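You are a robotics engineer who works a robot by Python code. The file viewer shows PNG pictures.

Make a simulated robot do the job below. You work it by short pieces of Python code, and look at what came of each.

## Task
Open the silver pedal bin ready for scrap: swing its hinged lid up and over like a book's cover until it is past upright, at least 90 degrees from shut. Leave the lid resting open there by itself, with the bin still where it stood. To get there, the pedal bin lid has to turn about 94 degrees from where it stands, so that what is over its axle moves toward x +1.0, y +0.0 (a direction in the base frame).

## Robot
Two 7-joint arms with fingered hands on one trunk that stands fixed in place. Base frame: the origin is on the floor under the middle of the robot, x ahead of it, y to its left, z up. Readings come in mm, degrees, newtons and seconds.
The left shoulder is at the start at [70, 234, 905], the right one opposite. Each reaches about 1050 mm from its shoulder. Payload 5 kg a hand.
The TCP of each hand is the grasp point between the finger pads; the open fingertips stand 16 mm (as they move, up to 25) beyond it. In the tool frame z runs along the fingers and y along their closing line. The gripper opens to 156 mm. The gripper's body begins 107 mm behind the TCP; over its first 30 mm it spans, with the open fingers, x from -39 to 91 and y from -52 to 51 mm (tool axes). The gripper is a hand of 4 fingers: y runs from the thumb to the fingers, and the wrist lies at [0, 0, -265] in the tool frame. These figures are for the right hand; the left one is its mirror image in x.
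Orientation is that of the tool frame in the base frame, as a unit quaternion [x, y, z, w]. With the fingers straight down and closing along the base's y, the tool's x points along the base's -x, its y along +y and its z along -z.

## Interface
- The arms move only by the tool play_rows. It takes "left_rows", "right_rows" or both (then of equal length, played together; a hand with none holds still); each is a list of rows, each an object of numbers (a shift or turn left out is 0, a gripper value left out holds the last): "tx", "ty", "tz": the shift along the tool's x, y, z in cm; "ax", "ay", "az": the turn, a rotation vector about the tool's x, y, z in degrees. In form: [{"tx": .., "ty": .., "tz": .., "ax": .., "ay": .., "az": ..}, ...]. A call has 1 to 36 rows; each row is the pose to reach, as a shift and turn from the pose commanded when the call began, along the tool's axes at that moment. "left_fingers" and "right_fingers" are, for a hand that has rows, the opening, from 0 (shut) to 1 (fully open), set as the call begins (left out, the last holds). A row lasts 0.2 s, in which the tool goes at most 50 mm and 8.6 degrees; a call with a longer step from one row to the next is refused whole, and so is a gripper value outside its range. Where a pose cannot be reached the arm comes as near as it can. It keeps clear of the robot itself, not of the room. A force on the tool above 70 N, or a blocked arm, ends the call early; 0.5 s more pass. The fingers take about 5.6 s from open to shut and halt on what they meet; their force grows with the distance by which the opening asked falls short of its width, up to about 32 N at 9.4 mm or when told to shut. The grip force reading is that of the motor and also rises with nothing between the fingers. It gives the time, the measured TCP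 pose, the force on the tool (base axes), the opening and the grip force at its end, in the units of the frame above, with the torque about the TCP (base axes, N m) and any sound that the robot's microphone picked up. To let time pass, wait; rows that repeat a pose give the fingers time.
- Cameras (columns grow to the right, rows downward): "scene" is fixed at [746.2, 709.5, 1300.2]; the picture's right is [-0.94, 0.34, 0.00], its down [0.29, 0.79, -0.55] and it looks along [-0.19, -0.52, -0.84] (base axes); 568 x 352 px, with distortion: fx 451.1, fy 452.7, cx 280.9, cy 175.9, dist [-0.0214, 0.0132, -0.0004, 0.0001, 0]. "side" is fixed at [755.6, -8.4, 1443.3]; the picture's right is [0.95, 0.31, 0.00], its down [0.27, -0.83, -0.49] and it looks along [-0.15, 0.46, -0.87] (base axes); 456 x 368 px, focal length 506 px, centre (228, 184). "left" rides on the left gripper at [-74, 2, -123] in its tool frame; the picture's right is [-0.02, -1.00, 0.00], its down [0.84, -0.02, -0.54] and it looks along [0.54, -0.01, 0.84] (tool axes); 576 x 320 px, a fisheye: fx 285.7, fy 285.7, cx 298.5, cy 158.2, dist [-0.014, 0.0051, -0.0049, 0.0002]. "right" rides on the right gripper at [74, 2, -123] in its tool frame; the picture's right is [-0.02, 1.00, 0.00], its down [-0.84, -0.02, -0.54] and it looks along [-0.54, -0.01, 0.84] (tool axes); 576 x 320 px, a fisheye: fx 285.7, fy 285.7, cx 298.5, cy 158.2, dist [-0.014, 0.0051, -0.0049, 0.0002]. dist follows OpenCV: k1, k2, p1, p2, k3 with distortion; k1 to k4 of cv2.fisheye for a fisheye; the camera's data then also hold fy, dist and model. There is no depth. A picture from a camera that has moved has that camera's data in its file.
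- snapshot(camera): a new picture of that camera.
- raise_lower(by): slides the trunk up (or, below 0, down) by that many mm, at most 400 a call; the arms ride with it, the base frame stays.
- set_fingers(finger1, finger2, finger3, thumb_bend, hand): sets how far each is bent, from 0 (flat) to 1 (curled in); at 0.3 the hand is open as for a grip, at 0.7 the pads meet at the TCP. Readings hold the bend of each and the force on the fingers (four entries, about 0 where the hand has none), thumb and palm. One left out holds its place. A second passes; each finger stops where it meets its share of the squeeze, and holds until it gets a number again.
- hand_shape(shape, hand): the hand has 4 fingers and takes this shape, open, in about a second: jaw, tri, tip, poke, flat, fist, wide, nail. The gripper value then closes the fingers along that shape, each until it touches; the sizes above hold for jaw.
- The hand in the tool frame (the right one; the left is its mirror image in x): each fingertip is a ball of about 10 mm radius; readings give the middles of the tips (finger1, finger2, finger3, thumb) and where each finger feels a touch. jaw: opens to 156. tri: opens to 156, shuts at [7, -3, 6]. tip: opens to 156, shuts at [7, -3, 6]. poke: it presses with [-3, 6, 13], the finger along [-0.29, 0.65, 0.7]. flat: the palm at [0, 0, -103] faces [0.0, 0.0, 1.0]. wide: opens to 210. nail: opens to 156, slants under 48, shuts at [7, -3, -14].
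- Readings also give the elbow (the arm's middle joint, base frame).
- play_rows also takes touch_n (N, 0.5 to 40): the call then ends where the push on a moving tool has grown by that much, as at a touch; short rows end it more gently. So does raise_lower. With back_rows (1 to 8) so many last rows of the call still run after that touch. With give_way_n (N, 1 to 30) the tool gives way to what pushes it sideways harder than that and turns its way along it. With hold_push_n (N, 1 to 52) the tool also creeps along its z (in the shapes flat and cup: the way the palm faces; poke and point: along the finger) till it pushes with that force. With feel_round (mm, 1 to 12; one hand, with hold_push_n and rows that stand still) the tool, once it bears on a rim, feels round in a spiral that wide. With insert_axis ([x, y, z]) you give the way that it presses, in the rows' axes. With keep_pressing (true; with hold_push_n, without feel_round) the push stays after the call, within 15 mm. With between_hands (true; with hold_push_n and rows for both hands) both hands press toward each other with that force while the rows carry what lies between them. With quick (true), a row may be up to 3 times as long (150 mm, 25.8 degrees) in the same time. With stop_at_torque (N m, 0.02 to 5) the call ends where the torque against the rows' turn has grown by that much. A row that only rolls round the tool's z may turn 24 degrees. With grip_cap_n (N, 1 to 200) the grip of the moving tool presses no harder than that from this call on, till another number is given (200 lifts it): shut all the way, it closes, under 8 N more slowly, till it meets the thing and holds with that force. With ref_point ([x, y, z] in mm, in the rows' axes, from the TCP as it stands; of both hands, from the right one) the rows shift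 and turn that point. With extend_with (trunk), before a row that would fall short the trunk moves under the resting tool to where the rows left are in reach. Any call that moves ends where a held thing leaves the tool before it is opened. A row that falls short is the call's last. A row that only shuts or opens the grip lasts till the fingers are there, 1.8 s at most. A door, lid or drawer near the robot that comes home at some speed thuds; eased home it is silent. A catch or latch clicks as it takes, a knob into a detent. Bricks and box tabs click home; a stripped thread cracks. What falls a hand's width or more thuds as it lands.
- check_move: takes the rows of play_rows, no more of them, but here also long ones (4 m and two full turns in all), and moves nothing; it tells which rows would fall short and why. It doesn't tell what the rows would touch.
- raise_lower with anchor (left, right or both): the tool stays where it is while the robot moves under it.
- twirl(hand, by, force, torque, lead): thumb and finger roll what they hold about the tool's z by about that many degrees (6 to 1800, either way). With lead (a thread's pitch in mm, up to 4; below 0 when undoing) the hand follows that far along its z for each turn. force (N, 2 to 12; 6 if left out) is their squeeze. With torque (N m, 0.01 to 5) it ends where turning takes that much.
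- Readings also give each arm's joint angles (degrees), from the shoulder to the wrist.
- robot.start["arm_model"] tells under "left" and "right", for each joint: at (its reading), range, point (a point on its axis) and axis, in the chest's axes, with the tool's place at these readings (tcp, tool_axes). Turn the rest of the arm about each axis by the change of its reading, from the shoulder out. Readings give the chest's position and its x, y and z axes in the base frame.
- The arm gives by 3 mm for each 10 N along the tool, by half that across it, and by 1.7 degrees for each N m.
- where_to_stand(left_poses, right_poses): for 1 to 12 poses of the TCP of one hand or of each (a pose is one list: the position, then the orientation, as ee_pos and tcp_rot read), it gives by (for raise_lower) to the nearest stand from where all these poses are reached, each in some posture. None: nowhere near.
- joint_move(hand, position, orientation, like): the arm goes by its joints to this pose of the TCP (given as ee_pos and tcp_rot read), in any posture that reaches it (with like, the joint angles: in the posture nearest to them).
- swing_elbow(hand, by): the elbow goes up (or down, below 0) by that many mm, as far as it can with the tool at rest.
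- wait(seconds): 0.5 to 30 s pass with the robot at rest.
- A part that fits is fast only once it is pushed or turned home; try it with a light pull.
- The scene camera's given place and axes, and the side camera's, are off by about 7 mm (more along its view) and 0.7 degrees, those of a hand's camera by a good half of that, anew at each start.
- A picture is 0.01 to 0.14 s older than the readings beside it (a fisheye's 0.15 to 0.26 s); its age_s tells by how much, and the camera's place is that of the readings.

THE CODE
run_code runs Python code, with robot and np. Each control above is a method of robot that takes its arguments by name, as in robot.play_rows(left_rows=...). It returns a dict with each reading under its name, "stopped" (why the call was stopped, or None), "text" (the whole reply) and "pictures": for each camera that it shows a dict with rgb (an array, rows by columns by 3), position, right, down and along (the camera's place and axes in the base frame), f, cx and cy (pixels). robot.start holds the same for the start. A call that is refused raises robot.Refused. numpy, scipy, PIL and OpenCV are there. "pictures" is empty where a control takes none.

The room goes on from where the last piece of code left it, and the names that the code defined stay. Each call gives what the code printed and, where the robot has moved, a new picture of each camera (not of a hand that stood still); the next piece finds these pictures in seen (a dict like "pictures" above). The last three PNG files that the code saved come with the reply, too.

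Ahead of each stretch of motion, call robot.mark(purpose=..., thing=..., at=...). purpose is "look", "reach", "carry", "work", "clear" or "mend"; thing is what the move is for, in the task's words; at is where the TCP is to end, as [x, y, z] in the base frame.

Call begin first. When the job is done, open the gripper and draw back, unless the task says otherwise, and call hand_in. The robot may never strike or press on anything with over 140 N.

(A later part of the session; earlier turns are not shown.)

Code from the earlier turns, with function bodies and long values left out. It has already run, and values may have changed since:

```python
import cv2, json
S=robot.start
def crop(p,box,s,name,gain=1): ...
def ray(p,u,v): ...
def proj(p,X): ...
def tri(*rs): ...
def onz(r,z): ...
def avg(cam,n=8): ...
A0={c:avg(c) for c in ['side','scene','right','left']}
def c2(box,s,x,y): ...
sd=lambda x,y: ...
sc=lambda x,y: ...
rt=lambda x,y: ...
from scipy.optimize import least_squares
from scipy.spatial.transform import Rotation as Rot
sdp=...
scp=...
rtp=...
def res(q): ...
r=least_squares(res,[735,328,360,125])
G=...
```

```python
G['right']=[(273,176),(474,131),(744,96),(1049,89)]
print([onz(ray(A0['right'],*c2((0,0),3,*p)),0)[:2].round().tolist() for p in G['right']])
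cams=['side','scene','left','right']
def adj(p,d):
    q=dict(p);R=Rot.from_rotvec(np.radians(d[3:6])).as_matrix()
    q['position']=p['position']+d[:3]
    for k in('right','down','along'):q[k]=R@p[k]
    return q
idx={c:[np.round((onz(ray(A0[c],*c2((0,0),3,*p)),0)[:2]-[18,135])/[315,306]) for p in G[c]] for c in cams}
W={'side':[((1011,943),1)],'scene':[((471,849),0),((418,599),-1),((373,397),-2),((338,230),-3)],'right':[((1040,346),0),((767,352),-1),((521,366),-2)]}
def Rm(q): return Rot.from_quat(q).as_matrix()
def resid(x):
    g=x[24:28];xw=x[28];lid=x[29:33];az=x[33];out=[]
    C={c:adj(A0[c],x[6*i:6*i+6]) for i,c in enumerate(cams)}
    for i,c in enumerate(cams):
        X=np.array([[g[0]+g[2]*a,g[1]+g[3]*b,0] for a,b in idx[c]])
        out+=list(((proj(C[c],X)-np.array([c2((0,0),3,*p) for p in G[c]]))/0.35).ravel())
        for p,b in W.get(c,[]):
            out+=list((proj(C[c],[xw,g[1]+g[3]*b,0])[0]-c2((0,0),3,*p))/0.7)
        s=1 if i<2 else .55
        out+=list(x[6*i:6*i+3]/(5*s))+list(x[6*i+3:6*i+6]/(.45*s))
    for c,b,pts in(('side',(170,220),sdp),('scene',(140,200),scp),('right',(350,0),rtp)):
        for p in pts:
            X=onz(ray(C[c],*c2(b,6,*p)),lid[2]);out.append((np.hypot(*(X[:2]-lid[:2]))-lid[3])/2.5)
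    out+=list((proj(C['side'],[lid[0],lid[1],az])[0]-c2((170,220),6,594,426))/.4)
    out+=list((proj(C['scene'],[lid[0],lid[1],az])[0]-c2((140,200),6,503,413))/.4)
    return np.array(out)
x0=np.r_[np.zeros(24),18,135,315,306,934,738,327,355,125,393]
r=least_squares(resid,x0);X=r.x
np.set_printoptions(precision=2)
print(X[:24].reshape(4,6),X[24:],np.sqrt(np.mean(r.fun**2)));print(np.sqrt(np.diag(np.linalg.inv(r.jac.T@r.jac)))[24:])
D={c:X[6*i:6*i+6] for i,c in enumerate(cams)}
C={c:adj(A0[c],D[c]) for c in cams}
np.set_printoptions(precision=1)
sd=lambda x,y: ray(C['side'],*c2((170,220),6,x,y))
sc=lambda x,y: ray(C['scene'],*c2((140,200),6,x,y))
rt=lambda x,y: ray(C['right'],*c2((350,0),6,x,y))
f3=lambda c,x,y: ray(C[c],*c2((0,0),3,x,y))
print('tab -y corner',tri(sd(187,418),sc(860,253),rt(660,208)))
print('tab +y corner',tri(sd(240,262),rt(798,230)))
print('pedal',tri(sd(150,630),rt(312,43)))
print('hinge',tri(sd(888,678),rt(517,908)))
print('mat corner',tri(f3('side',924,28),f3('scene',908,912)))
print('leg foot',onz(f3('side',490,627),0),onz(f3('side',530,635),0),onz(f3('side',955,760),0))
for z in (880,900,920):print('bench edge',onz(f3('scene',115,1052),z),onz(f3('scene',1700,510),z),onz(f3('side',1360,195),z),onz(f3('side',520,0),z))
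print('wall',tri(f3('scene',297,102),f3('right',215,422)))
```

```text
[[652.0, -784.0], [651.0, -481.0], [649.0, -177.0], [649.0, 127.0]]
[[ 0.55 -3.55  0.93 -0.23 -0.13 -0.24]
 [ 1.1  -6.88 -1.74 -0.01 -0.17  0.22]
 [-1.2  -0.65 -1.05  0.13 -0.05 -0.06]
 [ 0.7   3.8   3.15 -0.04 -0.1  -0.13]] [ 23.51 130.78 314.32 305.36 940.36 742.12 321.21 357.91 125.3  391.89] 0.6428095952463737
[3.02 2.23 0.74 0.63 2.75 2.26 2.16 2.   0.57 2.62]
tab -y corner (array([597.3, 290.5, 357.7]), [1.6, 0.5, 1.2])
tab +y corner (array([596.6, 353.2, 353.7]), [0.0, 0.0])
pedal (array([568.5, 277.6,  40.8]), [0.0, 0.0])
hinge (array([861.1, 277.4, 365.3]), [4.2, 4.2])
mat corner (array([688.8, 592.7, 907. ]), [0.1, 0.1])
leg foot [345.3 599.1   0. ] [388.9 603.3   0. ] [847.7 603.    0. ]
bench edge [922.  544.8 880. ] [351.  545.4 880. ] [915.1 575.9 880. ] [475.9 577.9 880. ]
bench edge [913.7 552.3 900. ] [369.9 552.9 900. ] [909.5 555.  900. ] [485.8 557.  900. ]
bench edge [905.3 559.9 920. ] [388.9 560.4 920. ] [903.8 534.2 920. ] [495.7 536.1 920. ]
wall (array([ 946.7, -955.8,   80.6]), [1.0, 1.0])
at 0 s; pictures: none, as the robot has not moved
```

```python
def ony(r,y):
    o,d=r;return o+d*(y-o[1])/d[1]
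for p in [(45,80),(110,370),(165,520),(0,510),(60,640),(130,745)]: print(p,ony(f3('left',*p),553))
AM=S['arm_model']['left'];CH=np.array(S['chest position'])
def fk(q,ch=None):
    ch=CH if ch is None else ch
    R=np.eye(3);t=np.zeros(3);pts=[]
    for i in range(7):
        p=np.array(AM['point'][i]);a=np.array(AM['axis'][i]);a=a/np.linalg.norm(a)
        pts.append(R@p+t+ch)
        Ri=Rot.from_rotvec(a*np.radians(q[i]-AM['at'][i])).as_matrix()
        t=R@(p-Ri@p)+t;R=R@Ri
    return R@np.array(AM['tcp'])+t+ch,R@np.array(AM['tool_axes']).T,np.array(pts)
lo,hi=np.array(AM['range']).T
def ik(p,R,q0,w=0.02,elb=None):
    def f(q):
        a,b,pts=fk(q);o=np.r_[a-p,np.degrees(Rot.from_matrix(b@R.T).as_rotvec())*4,w*(q-q0)]
        return o if elb is None else np.r_[o,.05*(pts[3][1]-elb)]
    r=least_squares(f,np.clip(q0,lo+.1,hi-.1),bounds=(lo,hi));return r.x,np.linalg.norm(r.fun[:6])
def Rp(pitch,opt=1):
    a=np.radians(pitch);z=np.array([np.cos(a),0,-np.sin(a)]);x=np.array([0,1.,0])*opt
    return np.stack([x,np.cross(z,x),z],1)
def rows(p0,R0,poses):
    out=[]
    for p,R in poses:
        t=R0.T@(np.array(p)-p0)/10;a=np.degrees(Rot.from_matrix(R0.T@R).as_rotvec())
        out.append(dict(zip(['tx','ty','tz','ax','ay','az'],map(float,np.r_[t,a]))))
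    return out
def lin(p0,R0,p1,R1,n,ease=True):
    rv=Rot.from_matrix(R0.T@R1).as_rotvec();o=[]
    for i in range(1,n+1):
        s=i/n
        if ease:s=.5-.5*np.cos(np.pi*s)
        o.append((p0+(np.array(p1)-p0)*s,R0@Rot.from_rotvec(rv*s).as_matrix()))
    return o
p0=np.array(S['left_ee_pos']);R0=Rm(S['left_tcp_rot']);q0=np.array(S['left_joint angles'])
H=np.array([867,321.5,355.])
for opt in(1,-1):
    print('opt',opt)
    path=lin(p0,R0,[540,321.5,368],Rp(12,opt),10,False)
    path+=[(H+267*np.array([-np.cos(np.radians(a)),0,np.sin(np.radians(a))]),Rp(12+a*.6,opt)) for a in range(0,101,10)]
    q=q0
    for p,R in path:
        q,e=ik(p,R,q);print(p,q,round(e,1),fk(q)[2][3])
    print(robot.check_move(left_rows=rows(p0,R0,path))['text'])
```

```text
(45, 80) [414.  553.  862.7]
(110, 370) [362.3 553.  863.1]
(165, 520) [331.8 553.  864. ]
(0, 510) [356.4 553.  896.4]
(60, 640) [332.1 553.  898. ]
(130, 745) [306.9 553.  897.8]
opt 1
[352.3 409.2 787.9] [ 48.8 133.8 -37.5 133.1 -63.7  79.8 -85.9] 0.0 [ -84.4  501.2 1076.2]
[373.1 399.4 741.2] [ 47.5 132.3 -39.8 139.5 -75.2  69.7 -84.3] 0.0 [ -75.   507.9 1073.8]
[394.  389.7 694.5] [ 42.1 129.1 -40.5 144.  -90.2  61.  -79.2] 3.1 [ -48.1  520.  1074.7]
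[414.8 379.9 647.9] [  8.1 147.  -21.6 144.  -98.7  33.9 -61.7] 16.6 [  60.3  435.2 1195.5]
[435.7 370.2 601.2] [  -7.2  135.3  -11.5  144.  -127.5   45.8  -43.4] 25.9 [ 133.4  485.7 1145. ]
[456.6 360.5 554.6] [ -37.   147.     3.1  144.  -154.5   60.9  -12.5] 20.7 [ 275.   423.6 1122.2]
[477.4 350.7 508. ] [ -52.7  147.     9.3  140.6 -164.    74.3  -13.6] 23.0 [ 327.2  420.6 1060.3]
[498.3 341.  461.3] [ -65.4  147.    17.4  132.  -164.    79.5  -22.7] 56.5 [ 356.5  416.9 1002.5]
[519.1 331.2 414.6] [ -66.   147.    18.   127.4 -164.    71.7  -32. ] 98.0 [357.7 416.6 999.5]
[540.  321.5 368. ] [ -66.   147.    18.   123.1 -164.    62.6  -42.2] 144.3 [357.7 416.6 999.5]
[600.  321.5 355. ] [ -66.   147.    18.6  115.9 -164.    53.7  -44.9] 145.4 [357.8 416.3 999.7]
[604.1 321.5 401.4] [ -66.   147.    20.   116.8 -164.    57.3  -45.5] 104.9 [ 358.1  415.7 1000.1]
[616.1 321.5 446.3] [ -64.5  147.    20.7  117.3 -164.    58.5  -46.4] 72.8 [ 355.6  415.4 1007.9]
[635.8 321.5 488.5] [ -66.   107.1   36.7  119.1 -164.    37.5  -88.9] 35.3 [193.2 563.8 931.6]
[662.5 321.5 526.6] [ -64.9  109.    38.4  118.1 -162.7   38.6  -88.6] 0.0 [203.  559.2 939.4]
[695.4 321.5 559.5] [ -56.3  115.5   34.6  110.6 -139.1   34.1 -103.2] 0.0 [225.5 542.9 976.6]
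[733.5 321.5 586.2] [ -55.6  121.4   35.9  100.3 -114.5   32.5 -122.6] 0.0 [250.4 523.7 996.6]
[775.7 321.5 605.9] [ -61.   126.2   42.2   88.2  -94.5   36.6 -141.5] 0.0 [279.4 504.4 993.8]
[820.6 321.5 617.9] [ -66.   133.9   45.2   73.7  -77.7   42.  -156.1] 0.0 [318.2 470.6 990.8]
[867.  321.5 622. ] [ -66.   147.    32.7   58.4  -50.5   43.3 -171.9] 5.7 [ 360.   410.2 1004.5]
[913.4 321.5 617.9] [ -66.   147.    32.6   57.5  -49.6   42.  -172. ] 55.2 [ 360.   410.3 1004.4]
left hand would fall short: row 3, 4, 5, 6, 7, 8, 9, 10, 11, 12, 13, 14, 15, 20, 21 (row 3: joint 4 at its end (1 is at the shoulder); short by 6.0 mm and 2.0 degrees; another posture of the arm reaches the last pose; with extend_with the robot looks for a place from which the rows are in reach)
left fingertips at the last pose, as now bent (base frame): [[999.0, 301.0, 638.0], [999.0, 345.0, 638.0], [831.0, 345.0, 584.0], [831.0, 301.0, 583.0]]
opt -1
[352.3 409.2 787.9] [ 51.2 135.4 -45.5 129.4 -54.8  77.4 -80.4] 0.0 [ -97.3  497.1 1070.2]
[373.1 399.4 741.2] [ 53.3 135.8 -56.1 132.6 -55.8  64.  -76.6] 0.0 [-105.1  498.3 1059.7]
[394.  389.7 694.5] [ 54.1 135.1 -67.  135.1 -57.5  49.3 -73.7] 0.0 [-106.3  503.1 1049.7]
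[414.8 379.9 647.9] [ 54.1 132.4 -78.3 136.2 -59.4  33.5 -71.8] 0.0 [ -97.9  515.  1036.3]
[435.7 370.2 601.2] [ 55.  126.8 -90.7 135.3 -60.3  17.1 -71.7] 0.0 [ -80.4  534.8 1011.3]
[456.6 360.5 554.6] [  66.4  119.6 -110.9  132.1  -61.2    3.3  -73.5] 0.0 [-68.7 554.4 954.1]
[477.4 350.7 508. ] [  69.6  109.4 -120.1  125.2  -82.8  -12.6  -46.1] 0.0 [-19.7 574.5 921.9]
[498.3 341.  461.3] [  65.9   94.7 -127.   117.3  -76.9  -35.1  -42.7] 0.0 [ 59.9 586.1 889. ]
[519.1 331.2 414.6] [  58.2   78.7 -127.5  107.3  -70.4  -55.1  -35.8] 0.0 [140.  573.3 839.3]
[540.  321.5 368. ] [  49.4   64.3 -124.4   95.3  -63.8  -69.7  -27.9] 0.0 [192.7 538.7 776.9]
[600.  321.5 355. ] [  51.1   59.1 -122.4   87.5  -60.9  -64.9  -26. ] 0.0 [218.5 521.2 764.1]
[604.1 321.5 401.4] [  56.9   67.9 -121.5   99.7  -56.1  -56.2  -34.7] 0.0 [193.7 548.8 805.1]
[616.1 321.5 446.3] [  62.5   74.7 -119.9  109.1  -46.2  -47.6  -46. ] 0.0 [169.5 565.3 836.1]
[635.8 321.5 488.5] [  68.9   78.8 -118.5  115.8  -29.5  -41.4  -61.4] 0.0 [155.  572.9 856.5]
[662.5 321.5 526.6] [  76.4   79.5 -117.2  119.8   -7.   -39.7  -79.8] 0.0 [157.1 574.  869.5]
[695.4 321.5 559.5] [  84.2   76.9 -115.6  119.9   16.8  -41.9  -96.9] 0.0 [177.3 569.3 880.8]
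[733.5 321.5 586.2] [  90.7   71.4 -113.5  115.4   37.9  -45.7 -110.4] 0.0 [211.5 557.2 894.5]
[775.7 321.5 605.9] [  94.5   63.8 -110.8  106.4   55.7  -49.8 -121.8] 0.0 [253.7 535.5 908.6]
[820.6 321.5 617.9] [  95.5   54.5 -107.6   93.1   70.4  -54.3 -132.7] 0.0 [299.9 501.9 918. ]
[867.  321.5 622. ] [  94.1   43.2 -104.    74.8   82.   -59.8 -144.4] 0.0 [348.4 451.3 917.8]
[913.4 321.5 617.9] [  90.5   26.2  -99.3   45.1   90.6  -66.9 -160. ] 0.0 [400.2 360.2 903.4]
every row is in reach
left fingertips at the last pose, as now bent (base frame): [[831.0, 345.0, 584.0], [831.0, 301.0, 583.0], [999.0, 301.0, 638.0], [999.0, 345.0, 638.0]]
at 0 s; pictures: scene, side
```

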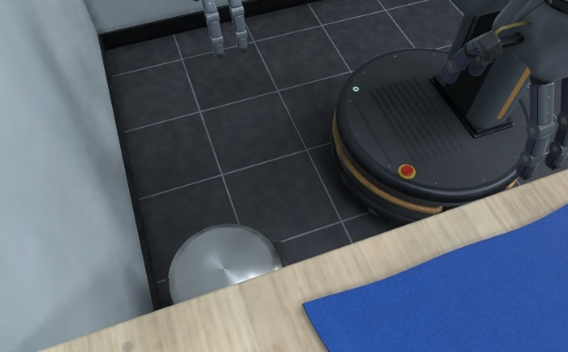

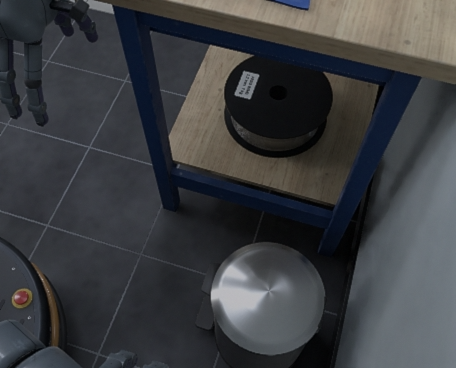

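```python
pre=np.array([535,321.5,370.]);Rpre=Rp(12,-1)
q=np.array([49.4,64.3,-124.4,95.3,-63.8,-69.7,-27.9])
sols={}
def ikE(p,R,q0,E):
    def f(q):
        a,b,pts=fk(q);return np.r_[a-p,np.degrees(Rot.from_matrix(b@R.T).as_rotvec())*4,.002*(q-q0),.02*(pts[3]-E)]
    r=least_squares(f,np.clip(q0,lo+.1,hi-.1),bounds=(lo,hi));return r.x,np.linalg.norm(r.fun[:6])
for i,E in enumerate([(100,540,740),(30,500,690),(-30,440,640),(-60,390,610),(-80,340,590)]):
    q,e=ikE(pre,Rpre,q,np.array(E));sols[i]=q;print(i,q,round(e,1),fk(q)[2][3])
boxes=[((285,553,860),(950,2000,905)),((345,600,0),(390,645,860)),((345,600,790),(895,2000,860)),((948,-1000,0),(2000,2000,2500))]
def bd(p): return [np.linalg.norm(np.maximum(0,np.maximum(np.array(a)-p,p-np.array(b)))) for a,b in boxes]
def clear(q,ch=None):
    t,R,pts=fk(q,ch)
    arm=[pts[1]+(pts[3]-pts[1])*s for s in np.linspace(0,1,8)]+[pts[3]+(pts[4]-pts[3])*s for s in np.linspace(0,1,6)]+[pts[4]+(pts[5]-pts[4])*s for s in np.linspace(0,1,10)]
    hand=[t+R@np.array(v) for v in [(x,y,z) for x in(-42,42) for y in(-97,97) for z in(16,-60)]+[(-100,0,-123)]]
    return round(min(min(bd(p)) for p in arm)),round(min(min(bd(p)) for p in hand))
for k in (2,3):
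    print('joint interp',k)
    for s in np.linspace(0,1,11):
        qq=q0+(sols[k]-q0)*s;t,R,pts=fk(qq);print(t,R[:,2].round(2),pts[3],clear(qq))
    q=sols[k]
    for a in range(0,101,10):
        q,e=ik(H+267*np.array([-np.cos(np.radians(a)),0,np.sin(np.radians(a))]),Rp(12+a*.6,-1),q);print(a,q,round(e,1),fk(q)[2][3],clear(q))
```

```text
0 [  6.7  66.6 -72.6  95.3 -77.7 -56.7 -33.5] 0.0 [ 99.9 544.  740.1]
1 [-21.9  56.  -34.5  95.  -92.7 -42.5 -35.1] 0.0 [ 16.8 514.7 699.2]
2 [ -33.4   39.1  -10.9   96.  -115.4  -26.4  -28.4] 0.0 [-54.9 450.5 657.3]
3 [ -36.3   27.1    1.4   99.  -142.8  -15.9  -10.6] 0.0 [-87.6 394.5 634.5]
4 [ -36.9   21.6    6.4  102.3 -164.   -11.2    6.6] 0.0 [-98.6 366.8 626.3]
joint interp 2
[332.1 419.6 834.3] [ 0.  0. -1.] [ -86.1  495.6 1083.1] (225, 36)
[414.5 408.1 791.4] [ 0.1 -0.  -1. ] [ -29.3  530.5 1068.8] (181, 46)
[488.5 383.4 744.8] [ 0.3 -0.1 -1. ] [  22.2  557.3 1038.3] (129, 87)
[550.5 351.1 697.5] [ 0.4 -0.2 -0.9] [ 63.9 575.5 994. ] (72, 145)
[599.  318.1 651.2] [ 0.5 -0.3 -0.8] [ 92.2 584.4 939.4] (24, 183)
[633.1 290.9 606.2] [ 0.6 -0.4 -0.7] [104.6 584.  879. ] (33, 212)
[652.  274.6 561.5] [ 0.7 -0.4 -0.6] [100.1 574.3 817.8] (102, 239)
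[654.1 271.5 515.2] [ 0.8 -0.4 -0.5] [ 79.3 555.4 760.9] (134, 237)
[636.8 280.8 466.6] [ 0.9 -0.3 -0.3] [ 44.1 528.  712.8] (173, 257)
[597.6 299.3 417. ] [ 0.9 -0.2 -0.3] [ -2.  492.7 677.4] (223, 214)
[535.  321.5 370. ] [ 1.   0.  -0.2] [-54.9 450.5 657.3] (279, 180)
0 [ -21.6   36.4  -14.5   87.4 -117.2  -22.7  -26.9] 0.0 [ -5.5 435.9 626.8] (256, 200)
10 [ -27.9   21.     3.9   99.4 -121.1    0.3  -37.6] 0.0 [-53.6 361.7 601.4] (273, 203)
20 [ -25.3    7.1   15.4  109.8 -139.3   23.7  -30.8] 0.0 [-49.3 286.2 578.2] (278, 212)
30 [ -18.8    3.7   18.8  115.8 -150.4   41.5  -23.2] 0.0 [-12.8 267.  564.7] (279, 226)
40 [  -9.6    4.5   19.   117.2 -157.3   57.3  -17.5] 0.0 [ 43.1 272.1 556.2] (280, 216)
50 [   1.6    6.6   17.6  114.  -161.9   70.7  -13.9] 0.0 [111.5 284.  559. ] (262, 176)
60 [  13.3   10.5   14.   106.7 -164.    80.7  -10.3] 0.0 [180.9 305.9 578.5] (244, 132)
70 [  25.4   14.7    8.8   95.4 -164.    87.    -7.1] 0.0 [245.2 328.1 614. ] (235, 84)
80 [  38.    16.7    3.4   80.7 -164.    90.    -5.9] 0.0 [303.3 336.6 661.2] (227, 35)
90 [  51.8   16.9   -2.3   61.1 -164.    89.4   -6.1] 0.0 [355.4 334.7 723.4] (189, 0)
100 [  71.9   14.4   -9.1   27.3 -164.    81.3   -8.8] 0.0 [405.5 316.4 830.9] (116, 0)
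joint interp 3
[332.1 419.6 834.3] [ 0.  0. -1.] [ -86.1  495.6 1083.1] (225, 36)
[416.2 410.5 789.4] [ 0.1  0.  -1. ] [ -24.6  534.  1065. ] (181, 46)
[492.8 384.3 742.1] [ 0.3 -0.1 -1. ] [  30.6  562.3 1028.4] (128, 87)
[557.5 347.6 695.9] [ 0.4 -0.1 -0.9] [ 73.7 579.6 976.2] (67, 147)
[608.  309.7 652.8] [ 0.5 -0.3 -0.8] [100.5 585.4 913.2] (27, 196)
[643.6 279.5 612.4] [ 0.6 -0.3 -0.7] [108.5 579.4 845.3] (49, 220)
[663.5 263.3 572. ] [ 0.7 -0.4 -0.6] [ 97.  562.  778.8] (119, 229)
[665.6 263.2 528.1] [ 0.8 -0.3 -0.4] [ 67.6 533.7 719.9] (151, 227)
[646.8 277.  478.4] [ 0.9 -0.3 -0.3] [ 23.6 495.4 673.8] (194, 250)
[603.7 299.  424.3] [ 1.  -0.1 -0.2] [-30.1 448.5 644.6] (241, 217)
[535.  321.5 370. ] [ 1.   0.  -0.2] [-87.6 394.5 634.5] (287, 180)
0 [ -24.7   26.6   -2.2   90.4 -144.2  -13.5   -9.4] 0.0 [-31.  389.8 606.2] (268, 200)
10 [ -28.1   22.1    5.9  102.2 -144.3    3.5  -12.9] 0.0 [-53.3 369.2 604.5] (270, 203)
20 [ -26.6   17.4   11.8  111.1 -148.7   21.5  -11.7] 0.0 [-49.7 345.2 593.4] (271, 212)
30 [ -20.7   16.4   14.1  116.2 -152.8   38.7   -7.9] 0.0 [-18.  340.5 581.4] (267, 226)
40 [ -11.4   17.8   13.9  116.8 -155.1   54.4   -4.6] 0.0 [ 36.1 349.  574.1] (256, 216)
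50 [   0.2   19.6   11.7  113.1 -156.4   67.9   -2.7] 0.0 [104.1 357.9 577.2] (241, 176)
60 [  12.8   20.3    8.5  105.6 -157.7   78.5   -2.3] 0.0 [175.4 360.2 593.5] (225, 132)
70 [  25.5   19.6    5.1   94.7 -159.7   85.7   -3.2] 0.0 [242.5 354.7 622.4] (227, 84)
80 [  38.1   17.9    2.1   80.5 -162.6   89.7   -4.9] 0.0 [302.6 343.1 663.4] (226, 35)
90 [  51.8   16.9   -2.3   61.1 -164.    89.4   -6.1] 0.0 [355.4 334.7 723.4] (189, 0)
100 [  71.9   14.4   -9.1   27.3 -164.    81.3   -8.8] 0.0 [405.5 316.4 830.9] (116, 0)
at 0 s; pictures: none, as the robot has not moved
```

```python
full=lin(p0,R0,pre,Rpre,20,False)
for k in (9,11,13):
    mid,Rmid=full[k]
    q=q0;cl=[]
    for p,R in lin(p0,R0,mid,Rmid,16):
        q,e=ik(p,R,q);cl.append(clear(q))
    print('mid',mid,q,fk(q)[2][3],cl)
    for s in np.linspace(0,1,7):
        qq=q+(sols[2]-q)*s;t,R,pts=fk(qq);print('  ',t,R[:,2].round(2),pts[3],pts[5],clear(qq))
    print(robot.check_move(left_rows=rows(p0,R0,lin(p0,R0,mid,Rmid,16)))['text'])
print('estop',tri(f3('scene',1221,510),f3('left',1185,258),f3('side',62,890)))
```

```text
mid [433.2 370.2 602.2] [ 56.  127.3 -91.5 135.6 -60.8  17.7 -71.6] [ -84.8  533.1 1009.7] [(223, 37), (217, 37), (207, 36), (193, 37), (176, 45), (157, 63), (135, 87), (116, 90), (101, 93), (94, 98), (95, 103), (97, 107), (101, 112), (106, 115), (110, 118), (112, 118)]
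   [433.2 370.2 602.3] [ 0.6 -0.3 -0.7] [ -84.8  533.1 1009.7] [273.6 446.5 799.1] (112, 118)
   [486.8 329.9 565.1] [ 0.6 -0.3 -0.7] [  6.4 570.5 989.9] [325.5 417.1 755.9] (96, 166)
   [535.5 260.5 535.5] [ 0.7 -0.4 -0.6] [ 74.9 585.9 929.1] [362.4 374.7 699.8] (88, 252)
   [572.6 198.3 516. ] [ 0.7 -0.5 -0.5] [103.9 579.7 844.2] [380.1 332.2 638.6] (127, 317)
   [597.3 180.  494.8] [ 0.8 -0.5 -0.3] [ 87.2 553.3 757.1] [377.5 304.2 574.1] (174, 302)
   [595.9 224.1 449.2] [ 0.9 -0.3 -0.2] [ 29.6 509.3 689.3] [348.3 300.7 502.6] (229, 274)
   [535.  321.5 370. ] [ 1.   0.  -0.2] [-54.9 450.5 657.3] [276.2 321.5 425. ] (279, 180)
every row is in reach
left fingertips at the last pose, as now bent (base frame): [[414.0, 444.0, 550.0], [385.0, 414.0, 537.0], [459.0, 295.0, 643.0], [489.0, 325.0, 656.0]]
mid [453.6 360.5 555.8] [  66.7  120.3 -111.5  132.6  -60.1    3.4  -75.2] [-72.9 552.4 954.7] [(223, 37), (215, 37), (203, 36), (186, 39), (167, 53), (143, 78), (119, 89), (100, 93), (94, 99), (96, 106), (103, 113), (115, 120), (130, 127), (143, 131), (152, 131), (155, 131)]
   [453.6 360.5 555.8] [ 0.7 -0.3 -0.6] [-72.9 552.4 954.7] [264.9 433.4 726.4] (155, 131)
   [495.3 321.8 528.6] [ 0.7 -0.3 -0.6] [ 15.1 579.6 949. ] [311.  408.6 697.4] (127, 177)
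   [535.  247.8 507.8] [ 0.7 -0.4 -0.6] [ 83.  586.4 899.5] [347.  363.1 653.9] (115, 263)
   [565.7 178.4 497.1] [ 0.8 -0.5 -0.4] [111.8 574.4 823.2] [365.9 314.2 605.1] (146, 325)
   [589.2 156.1 485.2] [ 0.8 -0.5 -0.3] [ 93.9 545.9 742.9] [367.  282.4 553.7] (184, 312)
   [592.1 205.4 446.6] [ 0.9 -0.3 -0.2] [ 33.5 503.8 681.7] [343.8 283.7 494. ] (238, 289)
   [535.  321.5 370. ] [ 1.   0.  -0.2] [-54.9 450.5 657.3] [276.2 321.5 425. ] (279, 180)
every row is in reach
left fingertips at the last pose, as now bent (base frame): [[432.0, 426.0, 494.0], [408.0, 391.0, 482.0], [484.0, 294.0, 607.0], [508.0, 329.0, 619.0]]
mid [473.9 350.7 509.4] [  97.9  120.7 -145.1  126.2  -69.3   -2.8  -72.4] [-87.5 545.4 856.7] [(223, 37), (214, 37), (199, 36), (180, 42), (156, 63), (129, 87), (105, 92), (94, 98), (96, 106), (107, 116), (128, 126), (153, 131), (180, 132), (199, 133), (203, 134), (205, 135)]
   [473.9 350.7 509.4] [ 0.8 -0.2 -0.5] [-87.5 545.4 856.7] [259.8 413.8 651.5] (205, 135)
   [503.2 365.9 500. ] [ 0.8 -0.2 -0.6] [ -8.4 577.7 907.3] [296.5 429.  652.7] (165, 140)
   [545.4 295.7 488.8] [ 0.8 -0.4 -0.5] [ 75.8 586.5 894.8] [342.3 391.4 628.8] (126, 224)
   [572.9 194.8 480.6] [ 0.8 -0.5 -0.4] [126.1 574.1 830.7] [369.9 326.6 587.6] (134, 318)
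   [590.8 136.9 477.9] [ 0.8 -0.5 -0.2] [118.7 544.6 745.9] [373.5 273.3 542.6] (169, 316)
   [596.2 176.6 448.9] [ 0.9 -0.3 -0.2] [ 52.  502.4 677.7] [350.9 266.9 490.1] (234, 311)
   [535.  321.5 370. ] [ 1.   0.  -0.2] [-54.9 450.5 657.3] [276.2 321.5 425. ] (279, 180)
every row is in reach
left fingertips at the last pose, as now bent (base frame): [[451.0, 407.0, 439.0], [433.0, 368.0, 428.0], [506.0, 295.0, 571.0], [524.0, 333.0, 581.0]]
estop (array([188.8, 167.1, 271.8]), [1.4, 2.0, 2.7])
at 0 s; pictures: scene, side
```

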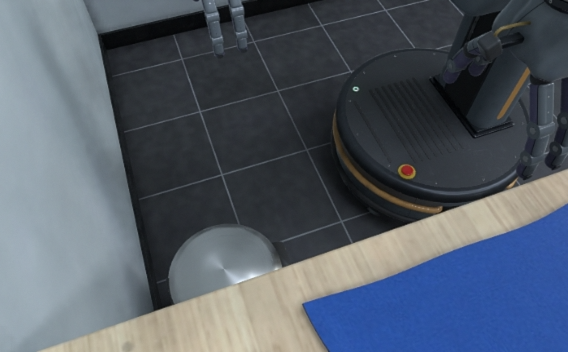

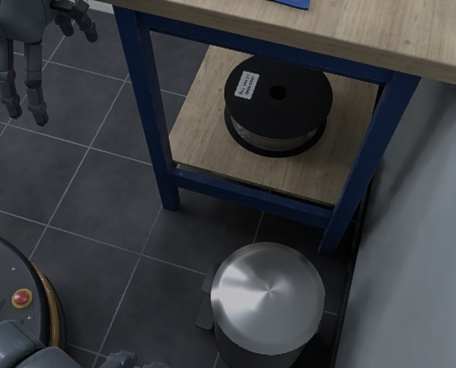

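```python
w0=p0-265*R0[:,2];w1=pre-265*Rpre[:,2]
Ry=lambda d:Rot.from_euler('y',d,degrees=True).as_matrix();Rz=lambda d:Rot.from_euler('z',d,degrees=True).as_matrix()
rv=Rot.from_matrix((Ry(-78)@R0).T@Rpre).as_rotvec();print(np.degrees(rv))
def app(s):
    c1=np.array([365,330,900.]);c2_=np.array([320,321,650.])
    w=(1-s)**3*w0+3*s*(1-s)**2*c1+3*s*s*(1-s)*c2_+s**3*w1
    R=Ry(-78*s)@R0@Rot.from_rotvec(rv*s).as_matrix()
    return w+265*R[:,2],R
q=q0
for s in np.linspace(0,1,21):
    p,R=app(s);q,e=ik(p,R,q);print(round(s,2),p,q,round(e,1),fk(q)[2][3],clear(q))
print(robot.check_move(left_rows=rows(p0,R0,[app(s) for s in np.linspace(0,1,31)[1:]]))['text'])
```

```text
[ -0.1  -0.1 -90. ]
0.0 [331.4 418.9 834.5] [ 48.1 135.  -35.4 125.9 -54.5  89.6 -85.2] 0.0 [ -86.4  495.6 1082.9] (225, 37)
0.05 [353.9 406.1 804.8] [ 46.7 133.9 -36.8 128.7 -56.9  81.9 -78.1] 0.0 [ -78.2  500.8 1082.2] (208, 47)
0.1 [375.2 394.5 775.7] [ 44.9 132.6 -38.2 131.2 -60.   74.2 -70.9] 0.0 [ -68.2  506.3 1081.9] (193, 60)
0.15 [395.3 383.9 747.1] [ 42.5 131.1 -39.5 133.2 -64.   66.6 -63.2] 0.0 [ -56.2  512.3 1081.6] (178, 82)
0.2 [414.1 374.4 719.1] [ 39.6 129.4 -40.4 134.8 -68.9  59.1 -55. ] 0.0 [ -41.8  518.9 1080.9] (166, 109)
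0.25 [431.6 365.9 691.8] [ 36.2 127.3 -40.9 135.9 -75.1  52.1 -45.6] 0.0 [ -24.9  526.4 1078.5] (153, 130)
0.3 [447.9 358.4 665.2] [ 32.6 124.5 -41.1 136.5 -83.2  46.2 -34.9] 0.0 [  -6.1  535.5 1072.1] (142, 139)
0.35 [462.8 351.7 639.3] [ 29.7 120.7 -41.5 136.8 -93.6  42.3 -22.5] 0.0 [  12.4  547.  1057.6] (129, 147)
0.4 [476.4 345.9 614.1] [  28.5  115.9  -43.   137.  -105.7   40.4   -9.5] 0.0 [  28.2  559.7 1034.3] (116, 155)
0.45 [488.7 340.8 589.6] [  28.6  110.9  -46.   137.1 -118.5   39.7    3.2] 0.0 [  41.3  570.4 1007.6] (108, 163)
0.5 [499.6 336.5 566. ] [  29.   106.4  -49.8  137.  -131.4   39.5   15.8] 0.0 [ 52.8 578.  981.7] (103, 170)
0.55 [509.2 332.8 543. ] [  29.3  102.3  -53.9  136.8 -144.5   39.5   28.5] 0.0 [ 63.7 582.8 958. ] (101, 178)
0.6 [517.4 329.8 520.9] [  28.9   98.5  -57.6  136.3 -157.8   40.1   41.3] 0.0 [ 74.2 585.4 935.9] (101, 185)
0.65 [524.2 327.3 499.5] [ 117.   103.3 -147.   134.3 -164.    39.9   34.8] 1.6 [ 26.5 579.8 852.4] (152, 192)
0.7 [529.7 325.4 478.8] [ 115.7  102.7 -147.   131.6 -164.    34.6   39.3] 21.8 [ 28.8 580.5 855.1] (150, 189)
0.75 [533.8 323.9 458.9] [ 114.5  102.8 -147.   129.1 -164.    29.2   42.9] 41.8 [ 26.8 580.3 855.6] (152, 178)
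0.8 [536.7 322.8 439.7] [ 113.3  103.6 -147.   126.9 -164.    24.    46. ] 61.6 [ 21.8 579.5 854.8] (157, 165)
0.85 [538.1 322.1 421.3] [ 112.2  104.6 -147.   125.  -164.    19.1   48.7] 81.0 [ 14.9 578.3 853.4] (165, 153)
0.9 [538.3 321.7 403.5] [ 111.2  105.9 -147.   123.3 -164.    14.6   51.1] 100.1 [  6.8 576.6 851.6] (173, 141)
0.95 [537.3 321.5 386.4] [ 110.2  107.4 -147.   121.9 -164.    10.5   53.4] 118.8 [ -2.3 574.5 849.7] (173, 129)
1.0 [535.  321.5 370. ] [ 109.2  108.9 -147.   120.8 -164.     6.7   55.6] 137.1 [-11.9 571.9 847.9] (172, 118)
left hand would fall short: row 20, 21, 22, 23, 24, 25, 26, 27, 28, 29, 30 (row 20: joint 3, 5 at its end (1 is at the shoulder); short by 9.0 mm and 2.0 degrees; another posture of the arm reaches the last pose; with extend_with the robot looks for a place from which the rows are in reach)
left fingertips at the last pose, as now bent (base frame): [[522.0, 345.0, 281.0], [522.0, 301.0, 281.0], [559.0, 301.0, 453.0], [559.0, 345.0, 453.0]]
at 0 s; pictures: scene, side
```

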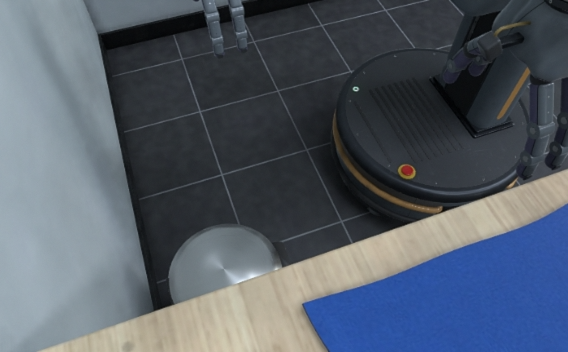

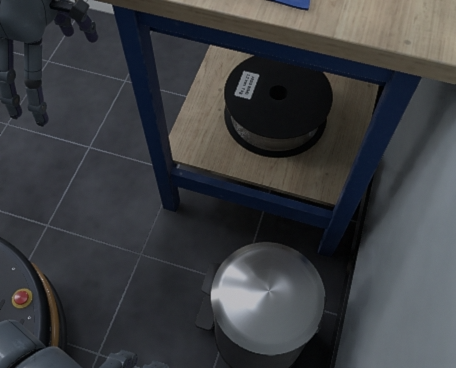

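```python
from scipy.optimize import minimize
B=np.array(boxes,float)
def clr(q):
    t,R,pts=fk(q)
    arm=np.vstack([np.linspace(pts[1],pts[3],5),np.linspace(pts[3],pts[4],4),np.linspace(pts[4],pts[5],10),np.linspace(pts[5],t-100*R[:,2],5)])
    hand=t+np.array([(x,y,z) for x in(-42,42) for y in(-97,97) for z in(16,-60)]+[(-100,0,-123)])@R.T
    d=lambda P:np.linalg.norm(np.maximum(0,np.maximum(B[None,:,0]-P[:,None],P[:,None]-B[None,:,1])),axis=2).min()
    return t,R,pts,d(arm),d(hand)
def cost(qv,qe,show=False):
    Q=np.vstack([np.linspace(q0,qv,9),np.linspace(qv,qe,9)[1:]]);T=[];c=0
    for q in Q:
        t,R,pts,a,h=clr(q);T.append(t);c+=.2*max(0,125-a)**2+.5*max(0,36-h)**2+.1*max(0,270-pts[5][0])**2
        if show:print(t,R[:,2].round(2),pts[3],pts[5],round(a),round(h))
    L=np.linalg.norm(np.diff(T,axis=0),axis=1).sum()
    if show:print('len',L)
    return c+L+.8*(np.linalg.norm(qv-q0)+np.linalg.norm(qe-qv))
best={}
for k in(1,2):
    r=minimize(cost,(q0+sols[k])/2+[0,0,0,20,0,0,0],args=(sols[k],),method='L-BFGS-B',bounds=list(zip(lo+4,hi-4)),options=dict(maxiter=40))
    best[k]=r.x;print(k,r.x,r.fun);cost(r.x,sols[k],True)
print(np.linalg.norm(pre-p0))
```

```text
1 [ 14.5 119.6 -64.9 140.  -65.7 -24.1 -60.2] 977.9834466305858
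[332.1 419.6 834.3] [ 0.  0. -1.] [ -86.1  495.6 1083.1] [ 331.7  419.4 1098.9] 137 36
[378.  405.4 785.2] [ 0.1 -0.1 -1. ] [ -66.6  504.5 1085.9] [ 348.   419.9 1047.7] 141 49
[415.5 387.5 739.8] [ 0.2 -0.1 -1. ] [ -47.6  512.9 1086.5] [356.5 417.9 995.9] 145 88
[444.5 367.2 699.5] [ 0.3 -0.2 -0.9] [ -29.1  520.9 1085.1] [357.2 413.5 945. ] 126 129
[465.3 346.3 665.5] [ 0.4 -0.2 -0.9] [ -11.5  528.5 1081.8] [350.5 406.8 896.1] 110 155
[478.3 326.5 638.4] [ 0.5 -0.3 -0.8] [   5.1  535.5 1076.7] [337.  398.2 850.3] 105 171
[483.9 309.6 618.6] [ 0.6 -0.3 -0.7] [  20.4  542.1 1070.1] [317.4 387.7 808.8] 112 185
[482.7 297.  606.1] [ 0.7 -0.3 -0.6] [  34.5  548.2 1062. ] [292.5 375.6 772.4] 123 196
[475.1 290.2 600.5] [ 0.8 -0.3 -0.5] [  47.   553.9 1052.6] [263.3 362.2 741.7] 137 205
[498.8 280.9 581.4] [ 0.8 -0.3 -0.5] [  68.4  570.9 1010.2] [281.2 362.5 708. ] 119 214
[520.5 273.  561.5] [ 0.8 -0.3 -0.4] [ 83.  581.7 963.9] [296.3 359.8 672. ] 114 220
[539.4 268.3 539.9] [ 0.9 -0.3 -0.4] [ 90.  586.  915.3] [307.8 354.9 634.1] 126 224
[554.1 268.3 515.4] [ 0.9 -0.3 -0.3] [ 89.4 584.  866.3] [314.8 348.8 594.6] 153 225
[563.  273.9 487. ] [ 0.9 -0.3 -0.2] [ 81.1 575.5 818.5] [316.2 342.2 553.7] 182 220
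[564.3 285.3 453.6] [ 1.  -0.2 -0.2] [ 65.7 561.  773.7] [311.  335.4 511.6] 199 210
[555.8 301.7 414.6] [ 1.  -0.1 -0.2] [ 43.9 540.5 733.5] [298.1 328.6 468.5] 222 195
[535.  321.5 370. ] [ 1.   0.  -0.2] [ 16.8 514.7 699.2] [276.2 321.5 425. ] 252 180
len 602.6917880041542
2 [ 11.3 117.7 -62.2 140.  -65.9 -28.6 -57.8] 1103.6882471647505
[332.1 419.6 834.3] [ 0.  0. -1.] [ -86.1  495.6 1083.1] [ 331.7  419.4 1098.9] 137 36
[381.2 403.4 784.6] [ 0.1 -0.1 -1. ] [ -64.6  505.4 1086.1] [ 349.5  418.3 1046.8] 143 51
[421.4 382.9 738.9] [ 0.2 -0.1 -1. ] [ -43.5  514.6 1086.6] [359.  414.8 994.1] 148 92
[452.4 359.9 698.8] [ 0.3 -0.2 -0.9] [ -23.1  523.3 1084.6] [360.3 409.  942. ] 126 136
[474.5 336.2 665.6] [ 0.5 -0.2 -0.9] [  -3.8  531.4 1080.3] [353.9 400.9 892. ] 110 166
[488.1 314.1 639.8] [ 0.6 -0.3 -0.8] [  14.3  539.  1073.8] [340.2 391.  845.3] 106 182
[493.8 295.6 621.9] [ 0.7 -0.3 -0.7] [  30.8  546.1 1065.4] [320.  379.3 803. ] 111 199
[492.2 282.5 611.7] [ 0.8 -0.3 -0.6] [  45.7  552.5 1055.3] [294.3 366.1 766.1] 122 213
[483.8 276.3 608.4] [ 0.8 -0.3 -0.5] [  58.6  558.4 1043.7] [264.1 351.7 735.2] 135 216
[504.3 239.7 593.6] [ 0.8 -0.4 -0.4] [ 80.8 576.6 989.3] [284.9 340.4 701.9] 115 246
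[524.5 211.2 581.1] [ 0.8 -0.4 -0.3] [ 91.9 585.2 930.4] [303.2 327.4 668.1] 115 270
[544.5 194.7 568.2] [ 0.8 -0.5 -0.2] [ 91.4 584.3 870.4] [318.3 315.3 633.8] 138 286
[562.9 192.5 550.8] [ 0.9 -0.4 -0.2] [ 79.3 574.  812.6] [329.  306.6 598.3] 181 290
[576.9 205.8 524.9] [ 0.9 -0.4 -0.1] [ 56.7 554.8 760. ] [333.3 302.9 560.5] 203 281
[581.3 234.  486.9] [ 1.  -0.3 -0.1] [ 25.2 527.3 715.3] [328.4 304.9 519. ] 228 258
[569.7 274.2 434.9] [ 1.  -0.1 -0.1] [-12.9 492.2 680.6] [310.6 311.9 473.5] 255 222
[535.  321.5 370. ] [ 1.   0.  -0.2] [-54.9 450.5 657.3] [276.2 321.5 425. ] 279 180
len 698.7247566356116
516.4300243014536
at 0 s; pictures: none, as the robot has not moved
```

```python
def ease(n,ramp=3):
    v=np.minimum(1,np.minimum(np.arange(1,n+1),np.arange(n,0,-1))/(ramp+.5));return np.cumsum(v)/v.sum()
leg1=[fk(q0+(best[1]-q0)*s)[:2] for s in ease(22)]
q=q0
for p,R in leg1:
    q,e=ik(p,R,q);t,_,pts,a,h=clr(q);print(p,q,round(e,1),pts[3],round(a),round(h))
print(robot.check_move(left_rows=rows(p0,R0,leg1))['text'])
cost(q,sols[1],True)
q=sols[1]
for a in range(0,96,5):
    q,e=ik(H+262*np.array([-np.cos(np.radians(a)),0,np.sin(np.radians(a))]),Rp(12+a*.55,-1),q);print(a,q,round(e,1),fk(q)[2][3],round(clr(q)[3]))
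```

```text
[337.9 418.1 828.4] [ 47.8 134.4 -35.8 126.1 -55.1  88.1 -84.6] 0.0 [ -83.5  498.1 1081.8] 136 37
[349.2 415.1 816.7] [ 47.3 133.3 -36.8 126.4 -55.9  85.3 -83.5] 0.0 [ -78.4  502.8 1079. ] 137 39
[365.3 410.  799.3] [ 46.8 131.8 -38.5 127.  -57.2  81.  -81.9] 0.0 [ -71.1  509.4 1074.5] 139 43
[382.8 403.5 779.6] [ 46.2 130.  -40.5 127.6 -58.7  76.  -80. ] 0.0 [ -63.3  516.5 1069.2] 142 52
[398.9 396.3 760.6] [ 45.6 128.4 -42.6 128.3 -60.2  71.  -78.1] 0.0 [ -56.1  522.9 1063.7] 145 68
[413.5 388.6 742.4] [ 45.2 126.9 -44.8 128.9 -61.7  66.  -76.3] 0.0 [ -49.5  528.5 1058.3] 145 86
[426.7 380.5 725. ] [ 44.7 125.6 -47.1 129.6 -63.3  60.9 -74.4] 0.0 [ -43.6  533.5 1053.1] 134 105
[438.5 372.1 708.5] [ 44.3 124.4 -49.5 130.2 -64.8  55.7 -72.6] 0.0 [ -38.2  537.9 1048.1] 122 122
[448.8 363.5 693.1] [ 43.8 123.3 -51.9 130.9 -66.3  50.5 -70.8] 0.0 [ -33.3  541.7 1043.5] 113 134
[457.7 354.9 678.7] [ 43.3 122.3 -54.3 131.5 -67.8  45.3 -68.8] 0.0 [ -28.8  545.  1039.3] 106 148
[465.3 346.3 665.5] [ 42.8 121.4 -56.6 132.2 -69.4  39.9 -66.8] 0.0 [ -24.6  547.9 1035.6] 101 155
[471.6 337.9 653.4] [ 42.1 120.7 -58.9 132.9 -71.1  34.6 -64.6] 0.0 [ -20.7  550.4 1032.3] 99 162
[476.5 329.9 642.6] [ 41.3 120.  -61.1 133.5 -73.   29.2 -62.1] 0.0 [ -16.9  552.5 1029.6] 100 169
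[480.2 322.2 633. ] [ 40.3 119.4 -63.  134.2 -75.2  23.7 -59.1] 0.0 [ -13.   554.2 1027.7] 104 175
[482.7 315.1 624.7] [ 38.9 118.9 -64.5 134.8 -78.   18.3 -55.2] 0.0 [  -8.7  555.6 1027. ] 108 180
[484.  308.7 617.6] [ 36.8 118.6 -65.  135.5 -82.5  12.9 -49.2] 0.0 [  -3.4  556.5 1028.1] 113 185
[484.1 303.  611.8] [ 37.3 117.7 -66.3 136.2 -93.1   9.7 -36.9] 0.0 [  -1.8  558.8 1022.7] 118 190
[483.2 298.2 607.2] [  46.5  115.9  -74.1  137.5 -108.    10.7  -22.1] 0.0 [-13.9 563.6 998.6] 127 194
[481.1 294.4 603.7] [  57.5  115.3  -84.3  139.2 -120.8   12.   -10.1] 0.0 [-29.5 565.3 973.6] 140 198
[478.5 291.9 601.7] [  66.8  116.   -93.6  141.  -130.3   13.1   -1.8] 0.0 [-44.7 563.9 953.1] 154 202
[476.3 290.7 600.8] [  72.7  117.   -99.7  142.1 -135.8   13.6    2.8] 0.0 [-55.9 561.5 939.6] 165 204
[475.1 290.2 600.5] [  75.4  117.7 -102.6  142.7 -138.4   13.9    4.8] 0.0 [-61.8 559.7 933. ] 171 205
every row is in reach
left fingertips at the last pose, as now bent (base frame): [[468.0, 361.0, 541.0], [444.0, 329.0, 522.0], [492.0, 218.0, 650.0], [515.0, 250.0, 669.0]]
[332.1 419.6 834.3] [ 0.  0. -1.] [ -86.1  495.6 1083.1] [ 331.7  419.4 1098.9] 137 36
[359.9 451.2 784.4] [ 0.1  0.1 -1. ] [ -88.3  506.8 1063.1] [ 329.5  433.6 1046.7] 108 7
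[386.1 472.2 738.8] [ 0.2  0.1 -1. ] [ -88.9  517.1 1042.9] [325.4 440.3 994.4] 96 22
[411.3 479.8 698.6] [ 0.3  0.1 -0.9] [ -87.9  526.5 1022.9] [319.5 439.8 943.5] 99 22
[435.4 472.2 664.4] [ 0.5  0.1 -0.9] [ -85.4  534.9 1003.3] [311.7 432.9 895. ] 101 33
[456.7 448.4 637.1] [ 0.6  0.1 -0.8] [-81.4 542.4 984.3] [302.1 420.5 850. ] 112 55
[472.7 408.7 617.1] [ 0.7  0.  -0.7] [-76.1 549.  966.1] [290.8 403.8 809.2] 127 93
[480.  354.9 604.8] [ 0.8 -0.1 -0.6] [-69.5 554.8 949. ] [277.8 383.9 773. ] 148 143
[475.1 290.2 600.5] [ 0.8 -0.3 -0.5] [-61.8 559.7 933. ] [263.3 362.2 741.7] 171 205
[486.7 268.4 578.7] [ 0.8 -0.4 -0.5] [-10.2 575.2 944. ] [287.1 368.3 720.8] 141 226
[501.4 237.1 560.5] [ 0.7 -0.5 -0.5] [ 39.  584.1 934.7] [311.  364.  693.4] 116 256
[518.4 203.6 545.1] [ 0.7 -0.6 -0.4] [ 78.8 586.6 907.5] [331.2 351.8 659.2] 105 285
[537.1 177.7 530.5] [ 0.7 -0.6 -0.3] [103.8 583.  866.8] [344.3 335.6 619.5] 116 306
[556.4 170.  511.9] [ 0.8 -0.6 -0.2] [110.3 573.5 818.9] [348.1 320.2 575.4] 152 311
[571.  189.2 482. ] [ 0.9 -0.5 -0.2] [ 96.9 558.7 770.6] [340.3 310.4 527.7] 176 293
[569.6 240.1 434.8] [ 0.9 -0.3 -0.2] [ 64.7 538.9 728.7] [317.9 310.1 477. ] 211 248
[535.  321.5 370. ] [ 1.   0.  -0.2] [ 16.8 514.7 699.2] [276.2 321.5 425. ] 252 180
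len 815.616824282105
0 [-11.   49.7 -36.3  85.8 -94.7 -35.6 -34. ] 0.0 [ 50.6 489.4 663.4] 225
5 [-13.8  52.1 -33.6  91.8 -86.1 -32.9 -42.2] 0.0 [ 42.5 500.1 676. ] 223
10 [-15.4  54.8 -32.1  97.4 -75.4 -31.4 -51.5] 0.0 [ 40.1 510.9 689.5] 220
15 [-15.2  58.3 -32.5 102.5 -63.3 -31.8 -60.8] 0.0 [ 45.3 523.6 706.1] 212
20 [-13.2  62.4 -34.1 107.3 -51.3 -33.2 -68.9] 0.0 [ 56.1 536.6 725.2] 202
25 [-10.   66.1 -36.1 111.4 -39.8 -34.9 -76.2] 0.0 [ 69.1 547.3 743.9] 191
30 [ -5.6  69.1 -38.2 114.8 -28.5 -36.6 -83.4] 0.0 [ 82.2 554.8 759.8] 180
35 [ -0.5  71.  -40.2 117.5 -17.3 -38.5 -90.9] 0.0 [ 94.6 559.1 771.2] 170
40 [  5.3  71.6 -42.  119.2  -6.2 -40.9 -98.9] 0.0 [107.  560.4 777.2] 162
45 [  11.2   71.1  -43.3  119.8    4.4  -43.9 -106.8] 0.0 [120.5 558.9 777.9] 154
50 [  17.2   69.4  -44.2  119.3   14.   -47.6 -114.4] 0.0 [136.1 554.7 774.5] 142
55 [  23.    66.9  -44.8  117.7   22.3  -51.8 -121.2] 0.0 [154.4 547.9 768.5] 134
60 [  28.6   63.7  -45.4  114.9   29.1  -56.2 -127.1] 0.0 [175.6 538.4 761.8] 130
65 [  34.    60.   -45.9  111.    34.5  -60.6 -132.2] 0.0 [199.2 526.4 756.1] 126
70 [  39.1   56.   -46.6  106.2   38.7  -64.7 -136.6] 0.0 [224.4 512.  752.5] 126
75 [  44.    51.9  -47.4  100.5   42.   -68.3 -140.6] 0.0 [250.5 495.4 751.8] 127
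80 [  48.8   47.6  -48.3   93.8   44.6  -71.4 -144.4] 0.0 [277.  476.6 754.3] 131
85 [  53.5   43.1  -49.4   86.2   46.6  -73.9 -148. ] 0.0 [303.4 455.5 760.1] 140
90 [  58.2   38.2  -50.7   77.5   48.3  -75.6 -151.7] 0.0 [329.4 431.4 769.7] 129
95 [  63.    32.9  -52.1   67.    49.8  -76.6 -155.8] 0.0 [355.3 402.9 783.7] 102
at 0 s; pictures: scene, side
```

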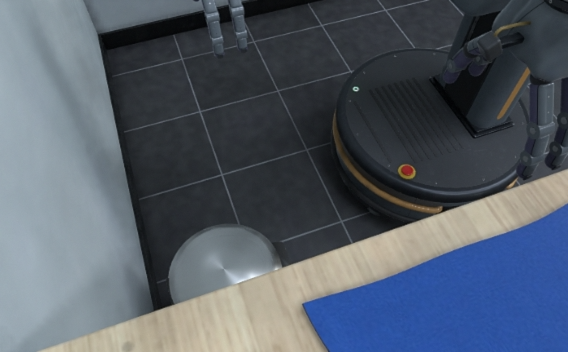

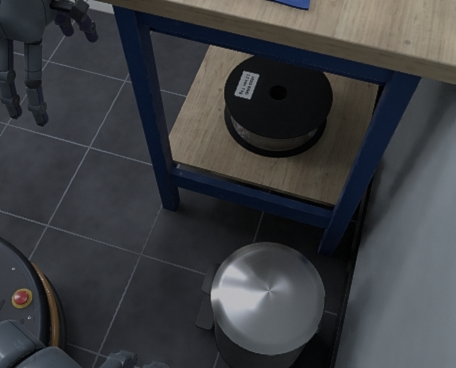

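```python
def jac(q):
    t,R,_=fk(q);J=[]
    for i in range(7):
        d=np.zeros(7);d[i]=.01;t2,R2,_=fk(q+d);J.append(np.r_[t2-t,np.degrees(Rot.from_matrix(R2@R.T).as_rotvec())]/.01)
    return np.array(J).T
out=[]
for wv in [(290,370,770),(280,350,730),(300,350,740),(270,380,720),(290,330,700)]:
  for sR in (.55,.62,.7):
    Rv=fk(q0+(best[1]-q0)*sR)[1];wv=np.array(wv,float)
    def leg(s,wv=wv,Rv=Rv):
        w=(1-s)**2*w0+2*s*(1-s)*np.array([335,365,930.])+s*s*wv
        R=R0@Rot.from_rotvec(Rot.from_matrix(R0.T@Rv).as_rotvec()*s).as_matrix();return w+265*R[:,2],R
    q=q0;m=999;E=0
    for s in np.linspace(0,1,13)[1:]:
        q,e=ik(*leg(s),q);m=min(m,clr(q)[3]);E=max(E,e)
    c=[clr(x) for x in np.linspace(q,sols[1],13)]
    print(len(out),wv,sR,leg(1)[0],q,round(E,1),round(m),round(min(x[3] for x in c)),round(min(x[0][1] for x in c)),round(max(x[0][0] for x in c)))
    out.append(leg)
```

```text
0 [290. 370. 770.] 0.55 [415.7 304.5 546.1] [ 34.9 116.6 -67.8 137.7 -97.6  22.  -46. ] 0.0 127 94 217 572
1 [290. 370. 770.] 0.62 [430.4 298.7 556.9] [ 36.1 116.4 -68.5 137.8 -98.9  18.6 -41.9] 0.0 128 94 216 574
2 [290. 370. 770.] 0.7 [446.8 293.8 570.4] [  38.3  116.1  -69.7  137.9 -101.9   15.2  -35.6] 0.0 128 94 213 577
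3 [280. 350. 730.] 0.55 [405.7 284.5 506.1] [  34.8  109.9  -70.4  137.9 -115.7   23.8  -30.3] 0.0 130 105 183 561
4 [280. 350. 730.] 0.62 [420.4 278.7 516.9] [  37.8  109.7  -72.5  138.1 -119.    21.2  -24.5] 0.0 131 105 179 563
5 [280. 350. 730.] 0.7 [436.8 273.8 530.4] [  42.6  109.5  -75.9  138.7 -124.1   18.9  -16.6] 0.0 132 105 172 565
6 [300. 350. 740.] 0.55 [425.7 284.5 516.1] [  32.8  108.6  -65.7  136.1 -111.4   25.4  -32.7] 0.0 117 98 189 567
7 [300. 350. 740.] 0.62 [440.4 278.7 526.9] [  35.1  108.3  -67.1  136.3 -114.4   22.5  -27. ] 0.0 118 98 186 569
8 [300. 350. 740.] 0.7 [456.8 273.8 540.4] [  38.8  108.   -69.6  136.7 -119.3   19.9  -19. ] 0.0 120 97 180 571
9 [270. 380. 720.] 0.55 [395.7 314.5 496.1] [  35.7  113.2  -76.1  135.3 -108.4   18.1  -41.3] 0.0 129 111 208 559
10 [270. 380. 720.] 0.62 [410.4 308.7 506.9] [  38.6  113.1  -78.2  135.4 -110.5   15.2  -36.8] 0.0 130 111 205 561
11 [270. 380. 720.] 0.7 [426.8 303.8 520.4] [  43.6  112.9  -81.9  135.7 -114.2   12.6  -30.4] 0.0 131 111 200 563
12 [290. 330. 700.] 0.55 [415.7 264.5 476.1] [  31.8  102.   -68.3  135.8 -126.6   27.5  -20.3] 0.0 119 109 159 557
13 [290. 330. 700.] 0.62 [430.4 258.7 486.9] [  34.7  102.   -70.3  136.3 -131.    25.1  -13.3] 0.0 120 108 154 558
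14 [290. 330. 700.] 0.7 [446.8 253.8 500.4] [  39.1  101.9  -73.5  137.2 -137.4   23.    -3.9] 0.0 121 108 146 559
at 0 s; pictures: none, as the robot has not moved
```

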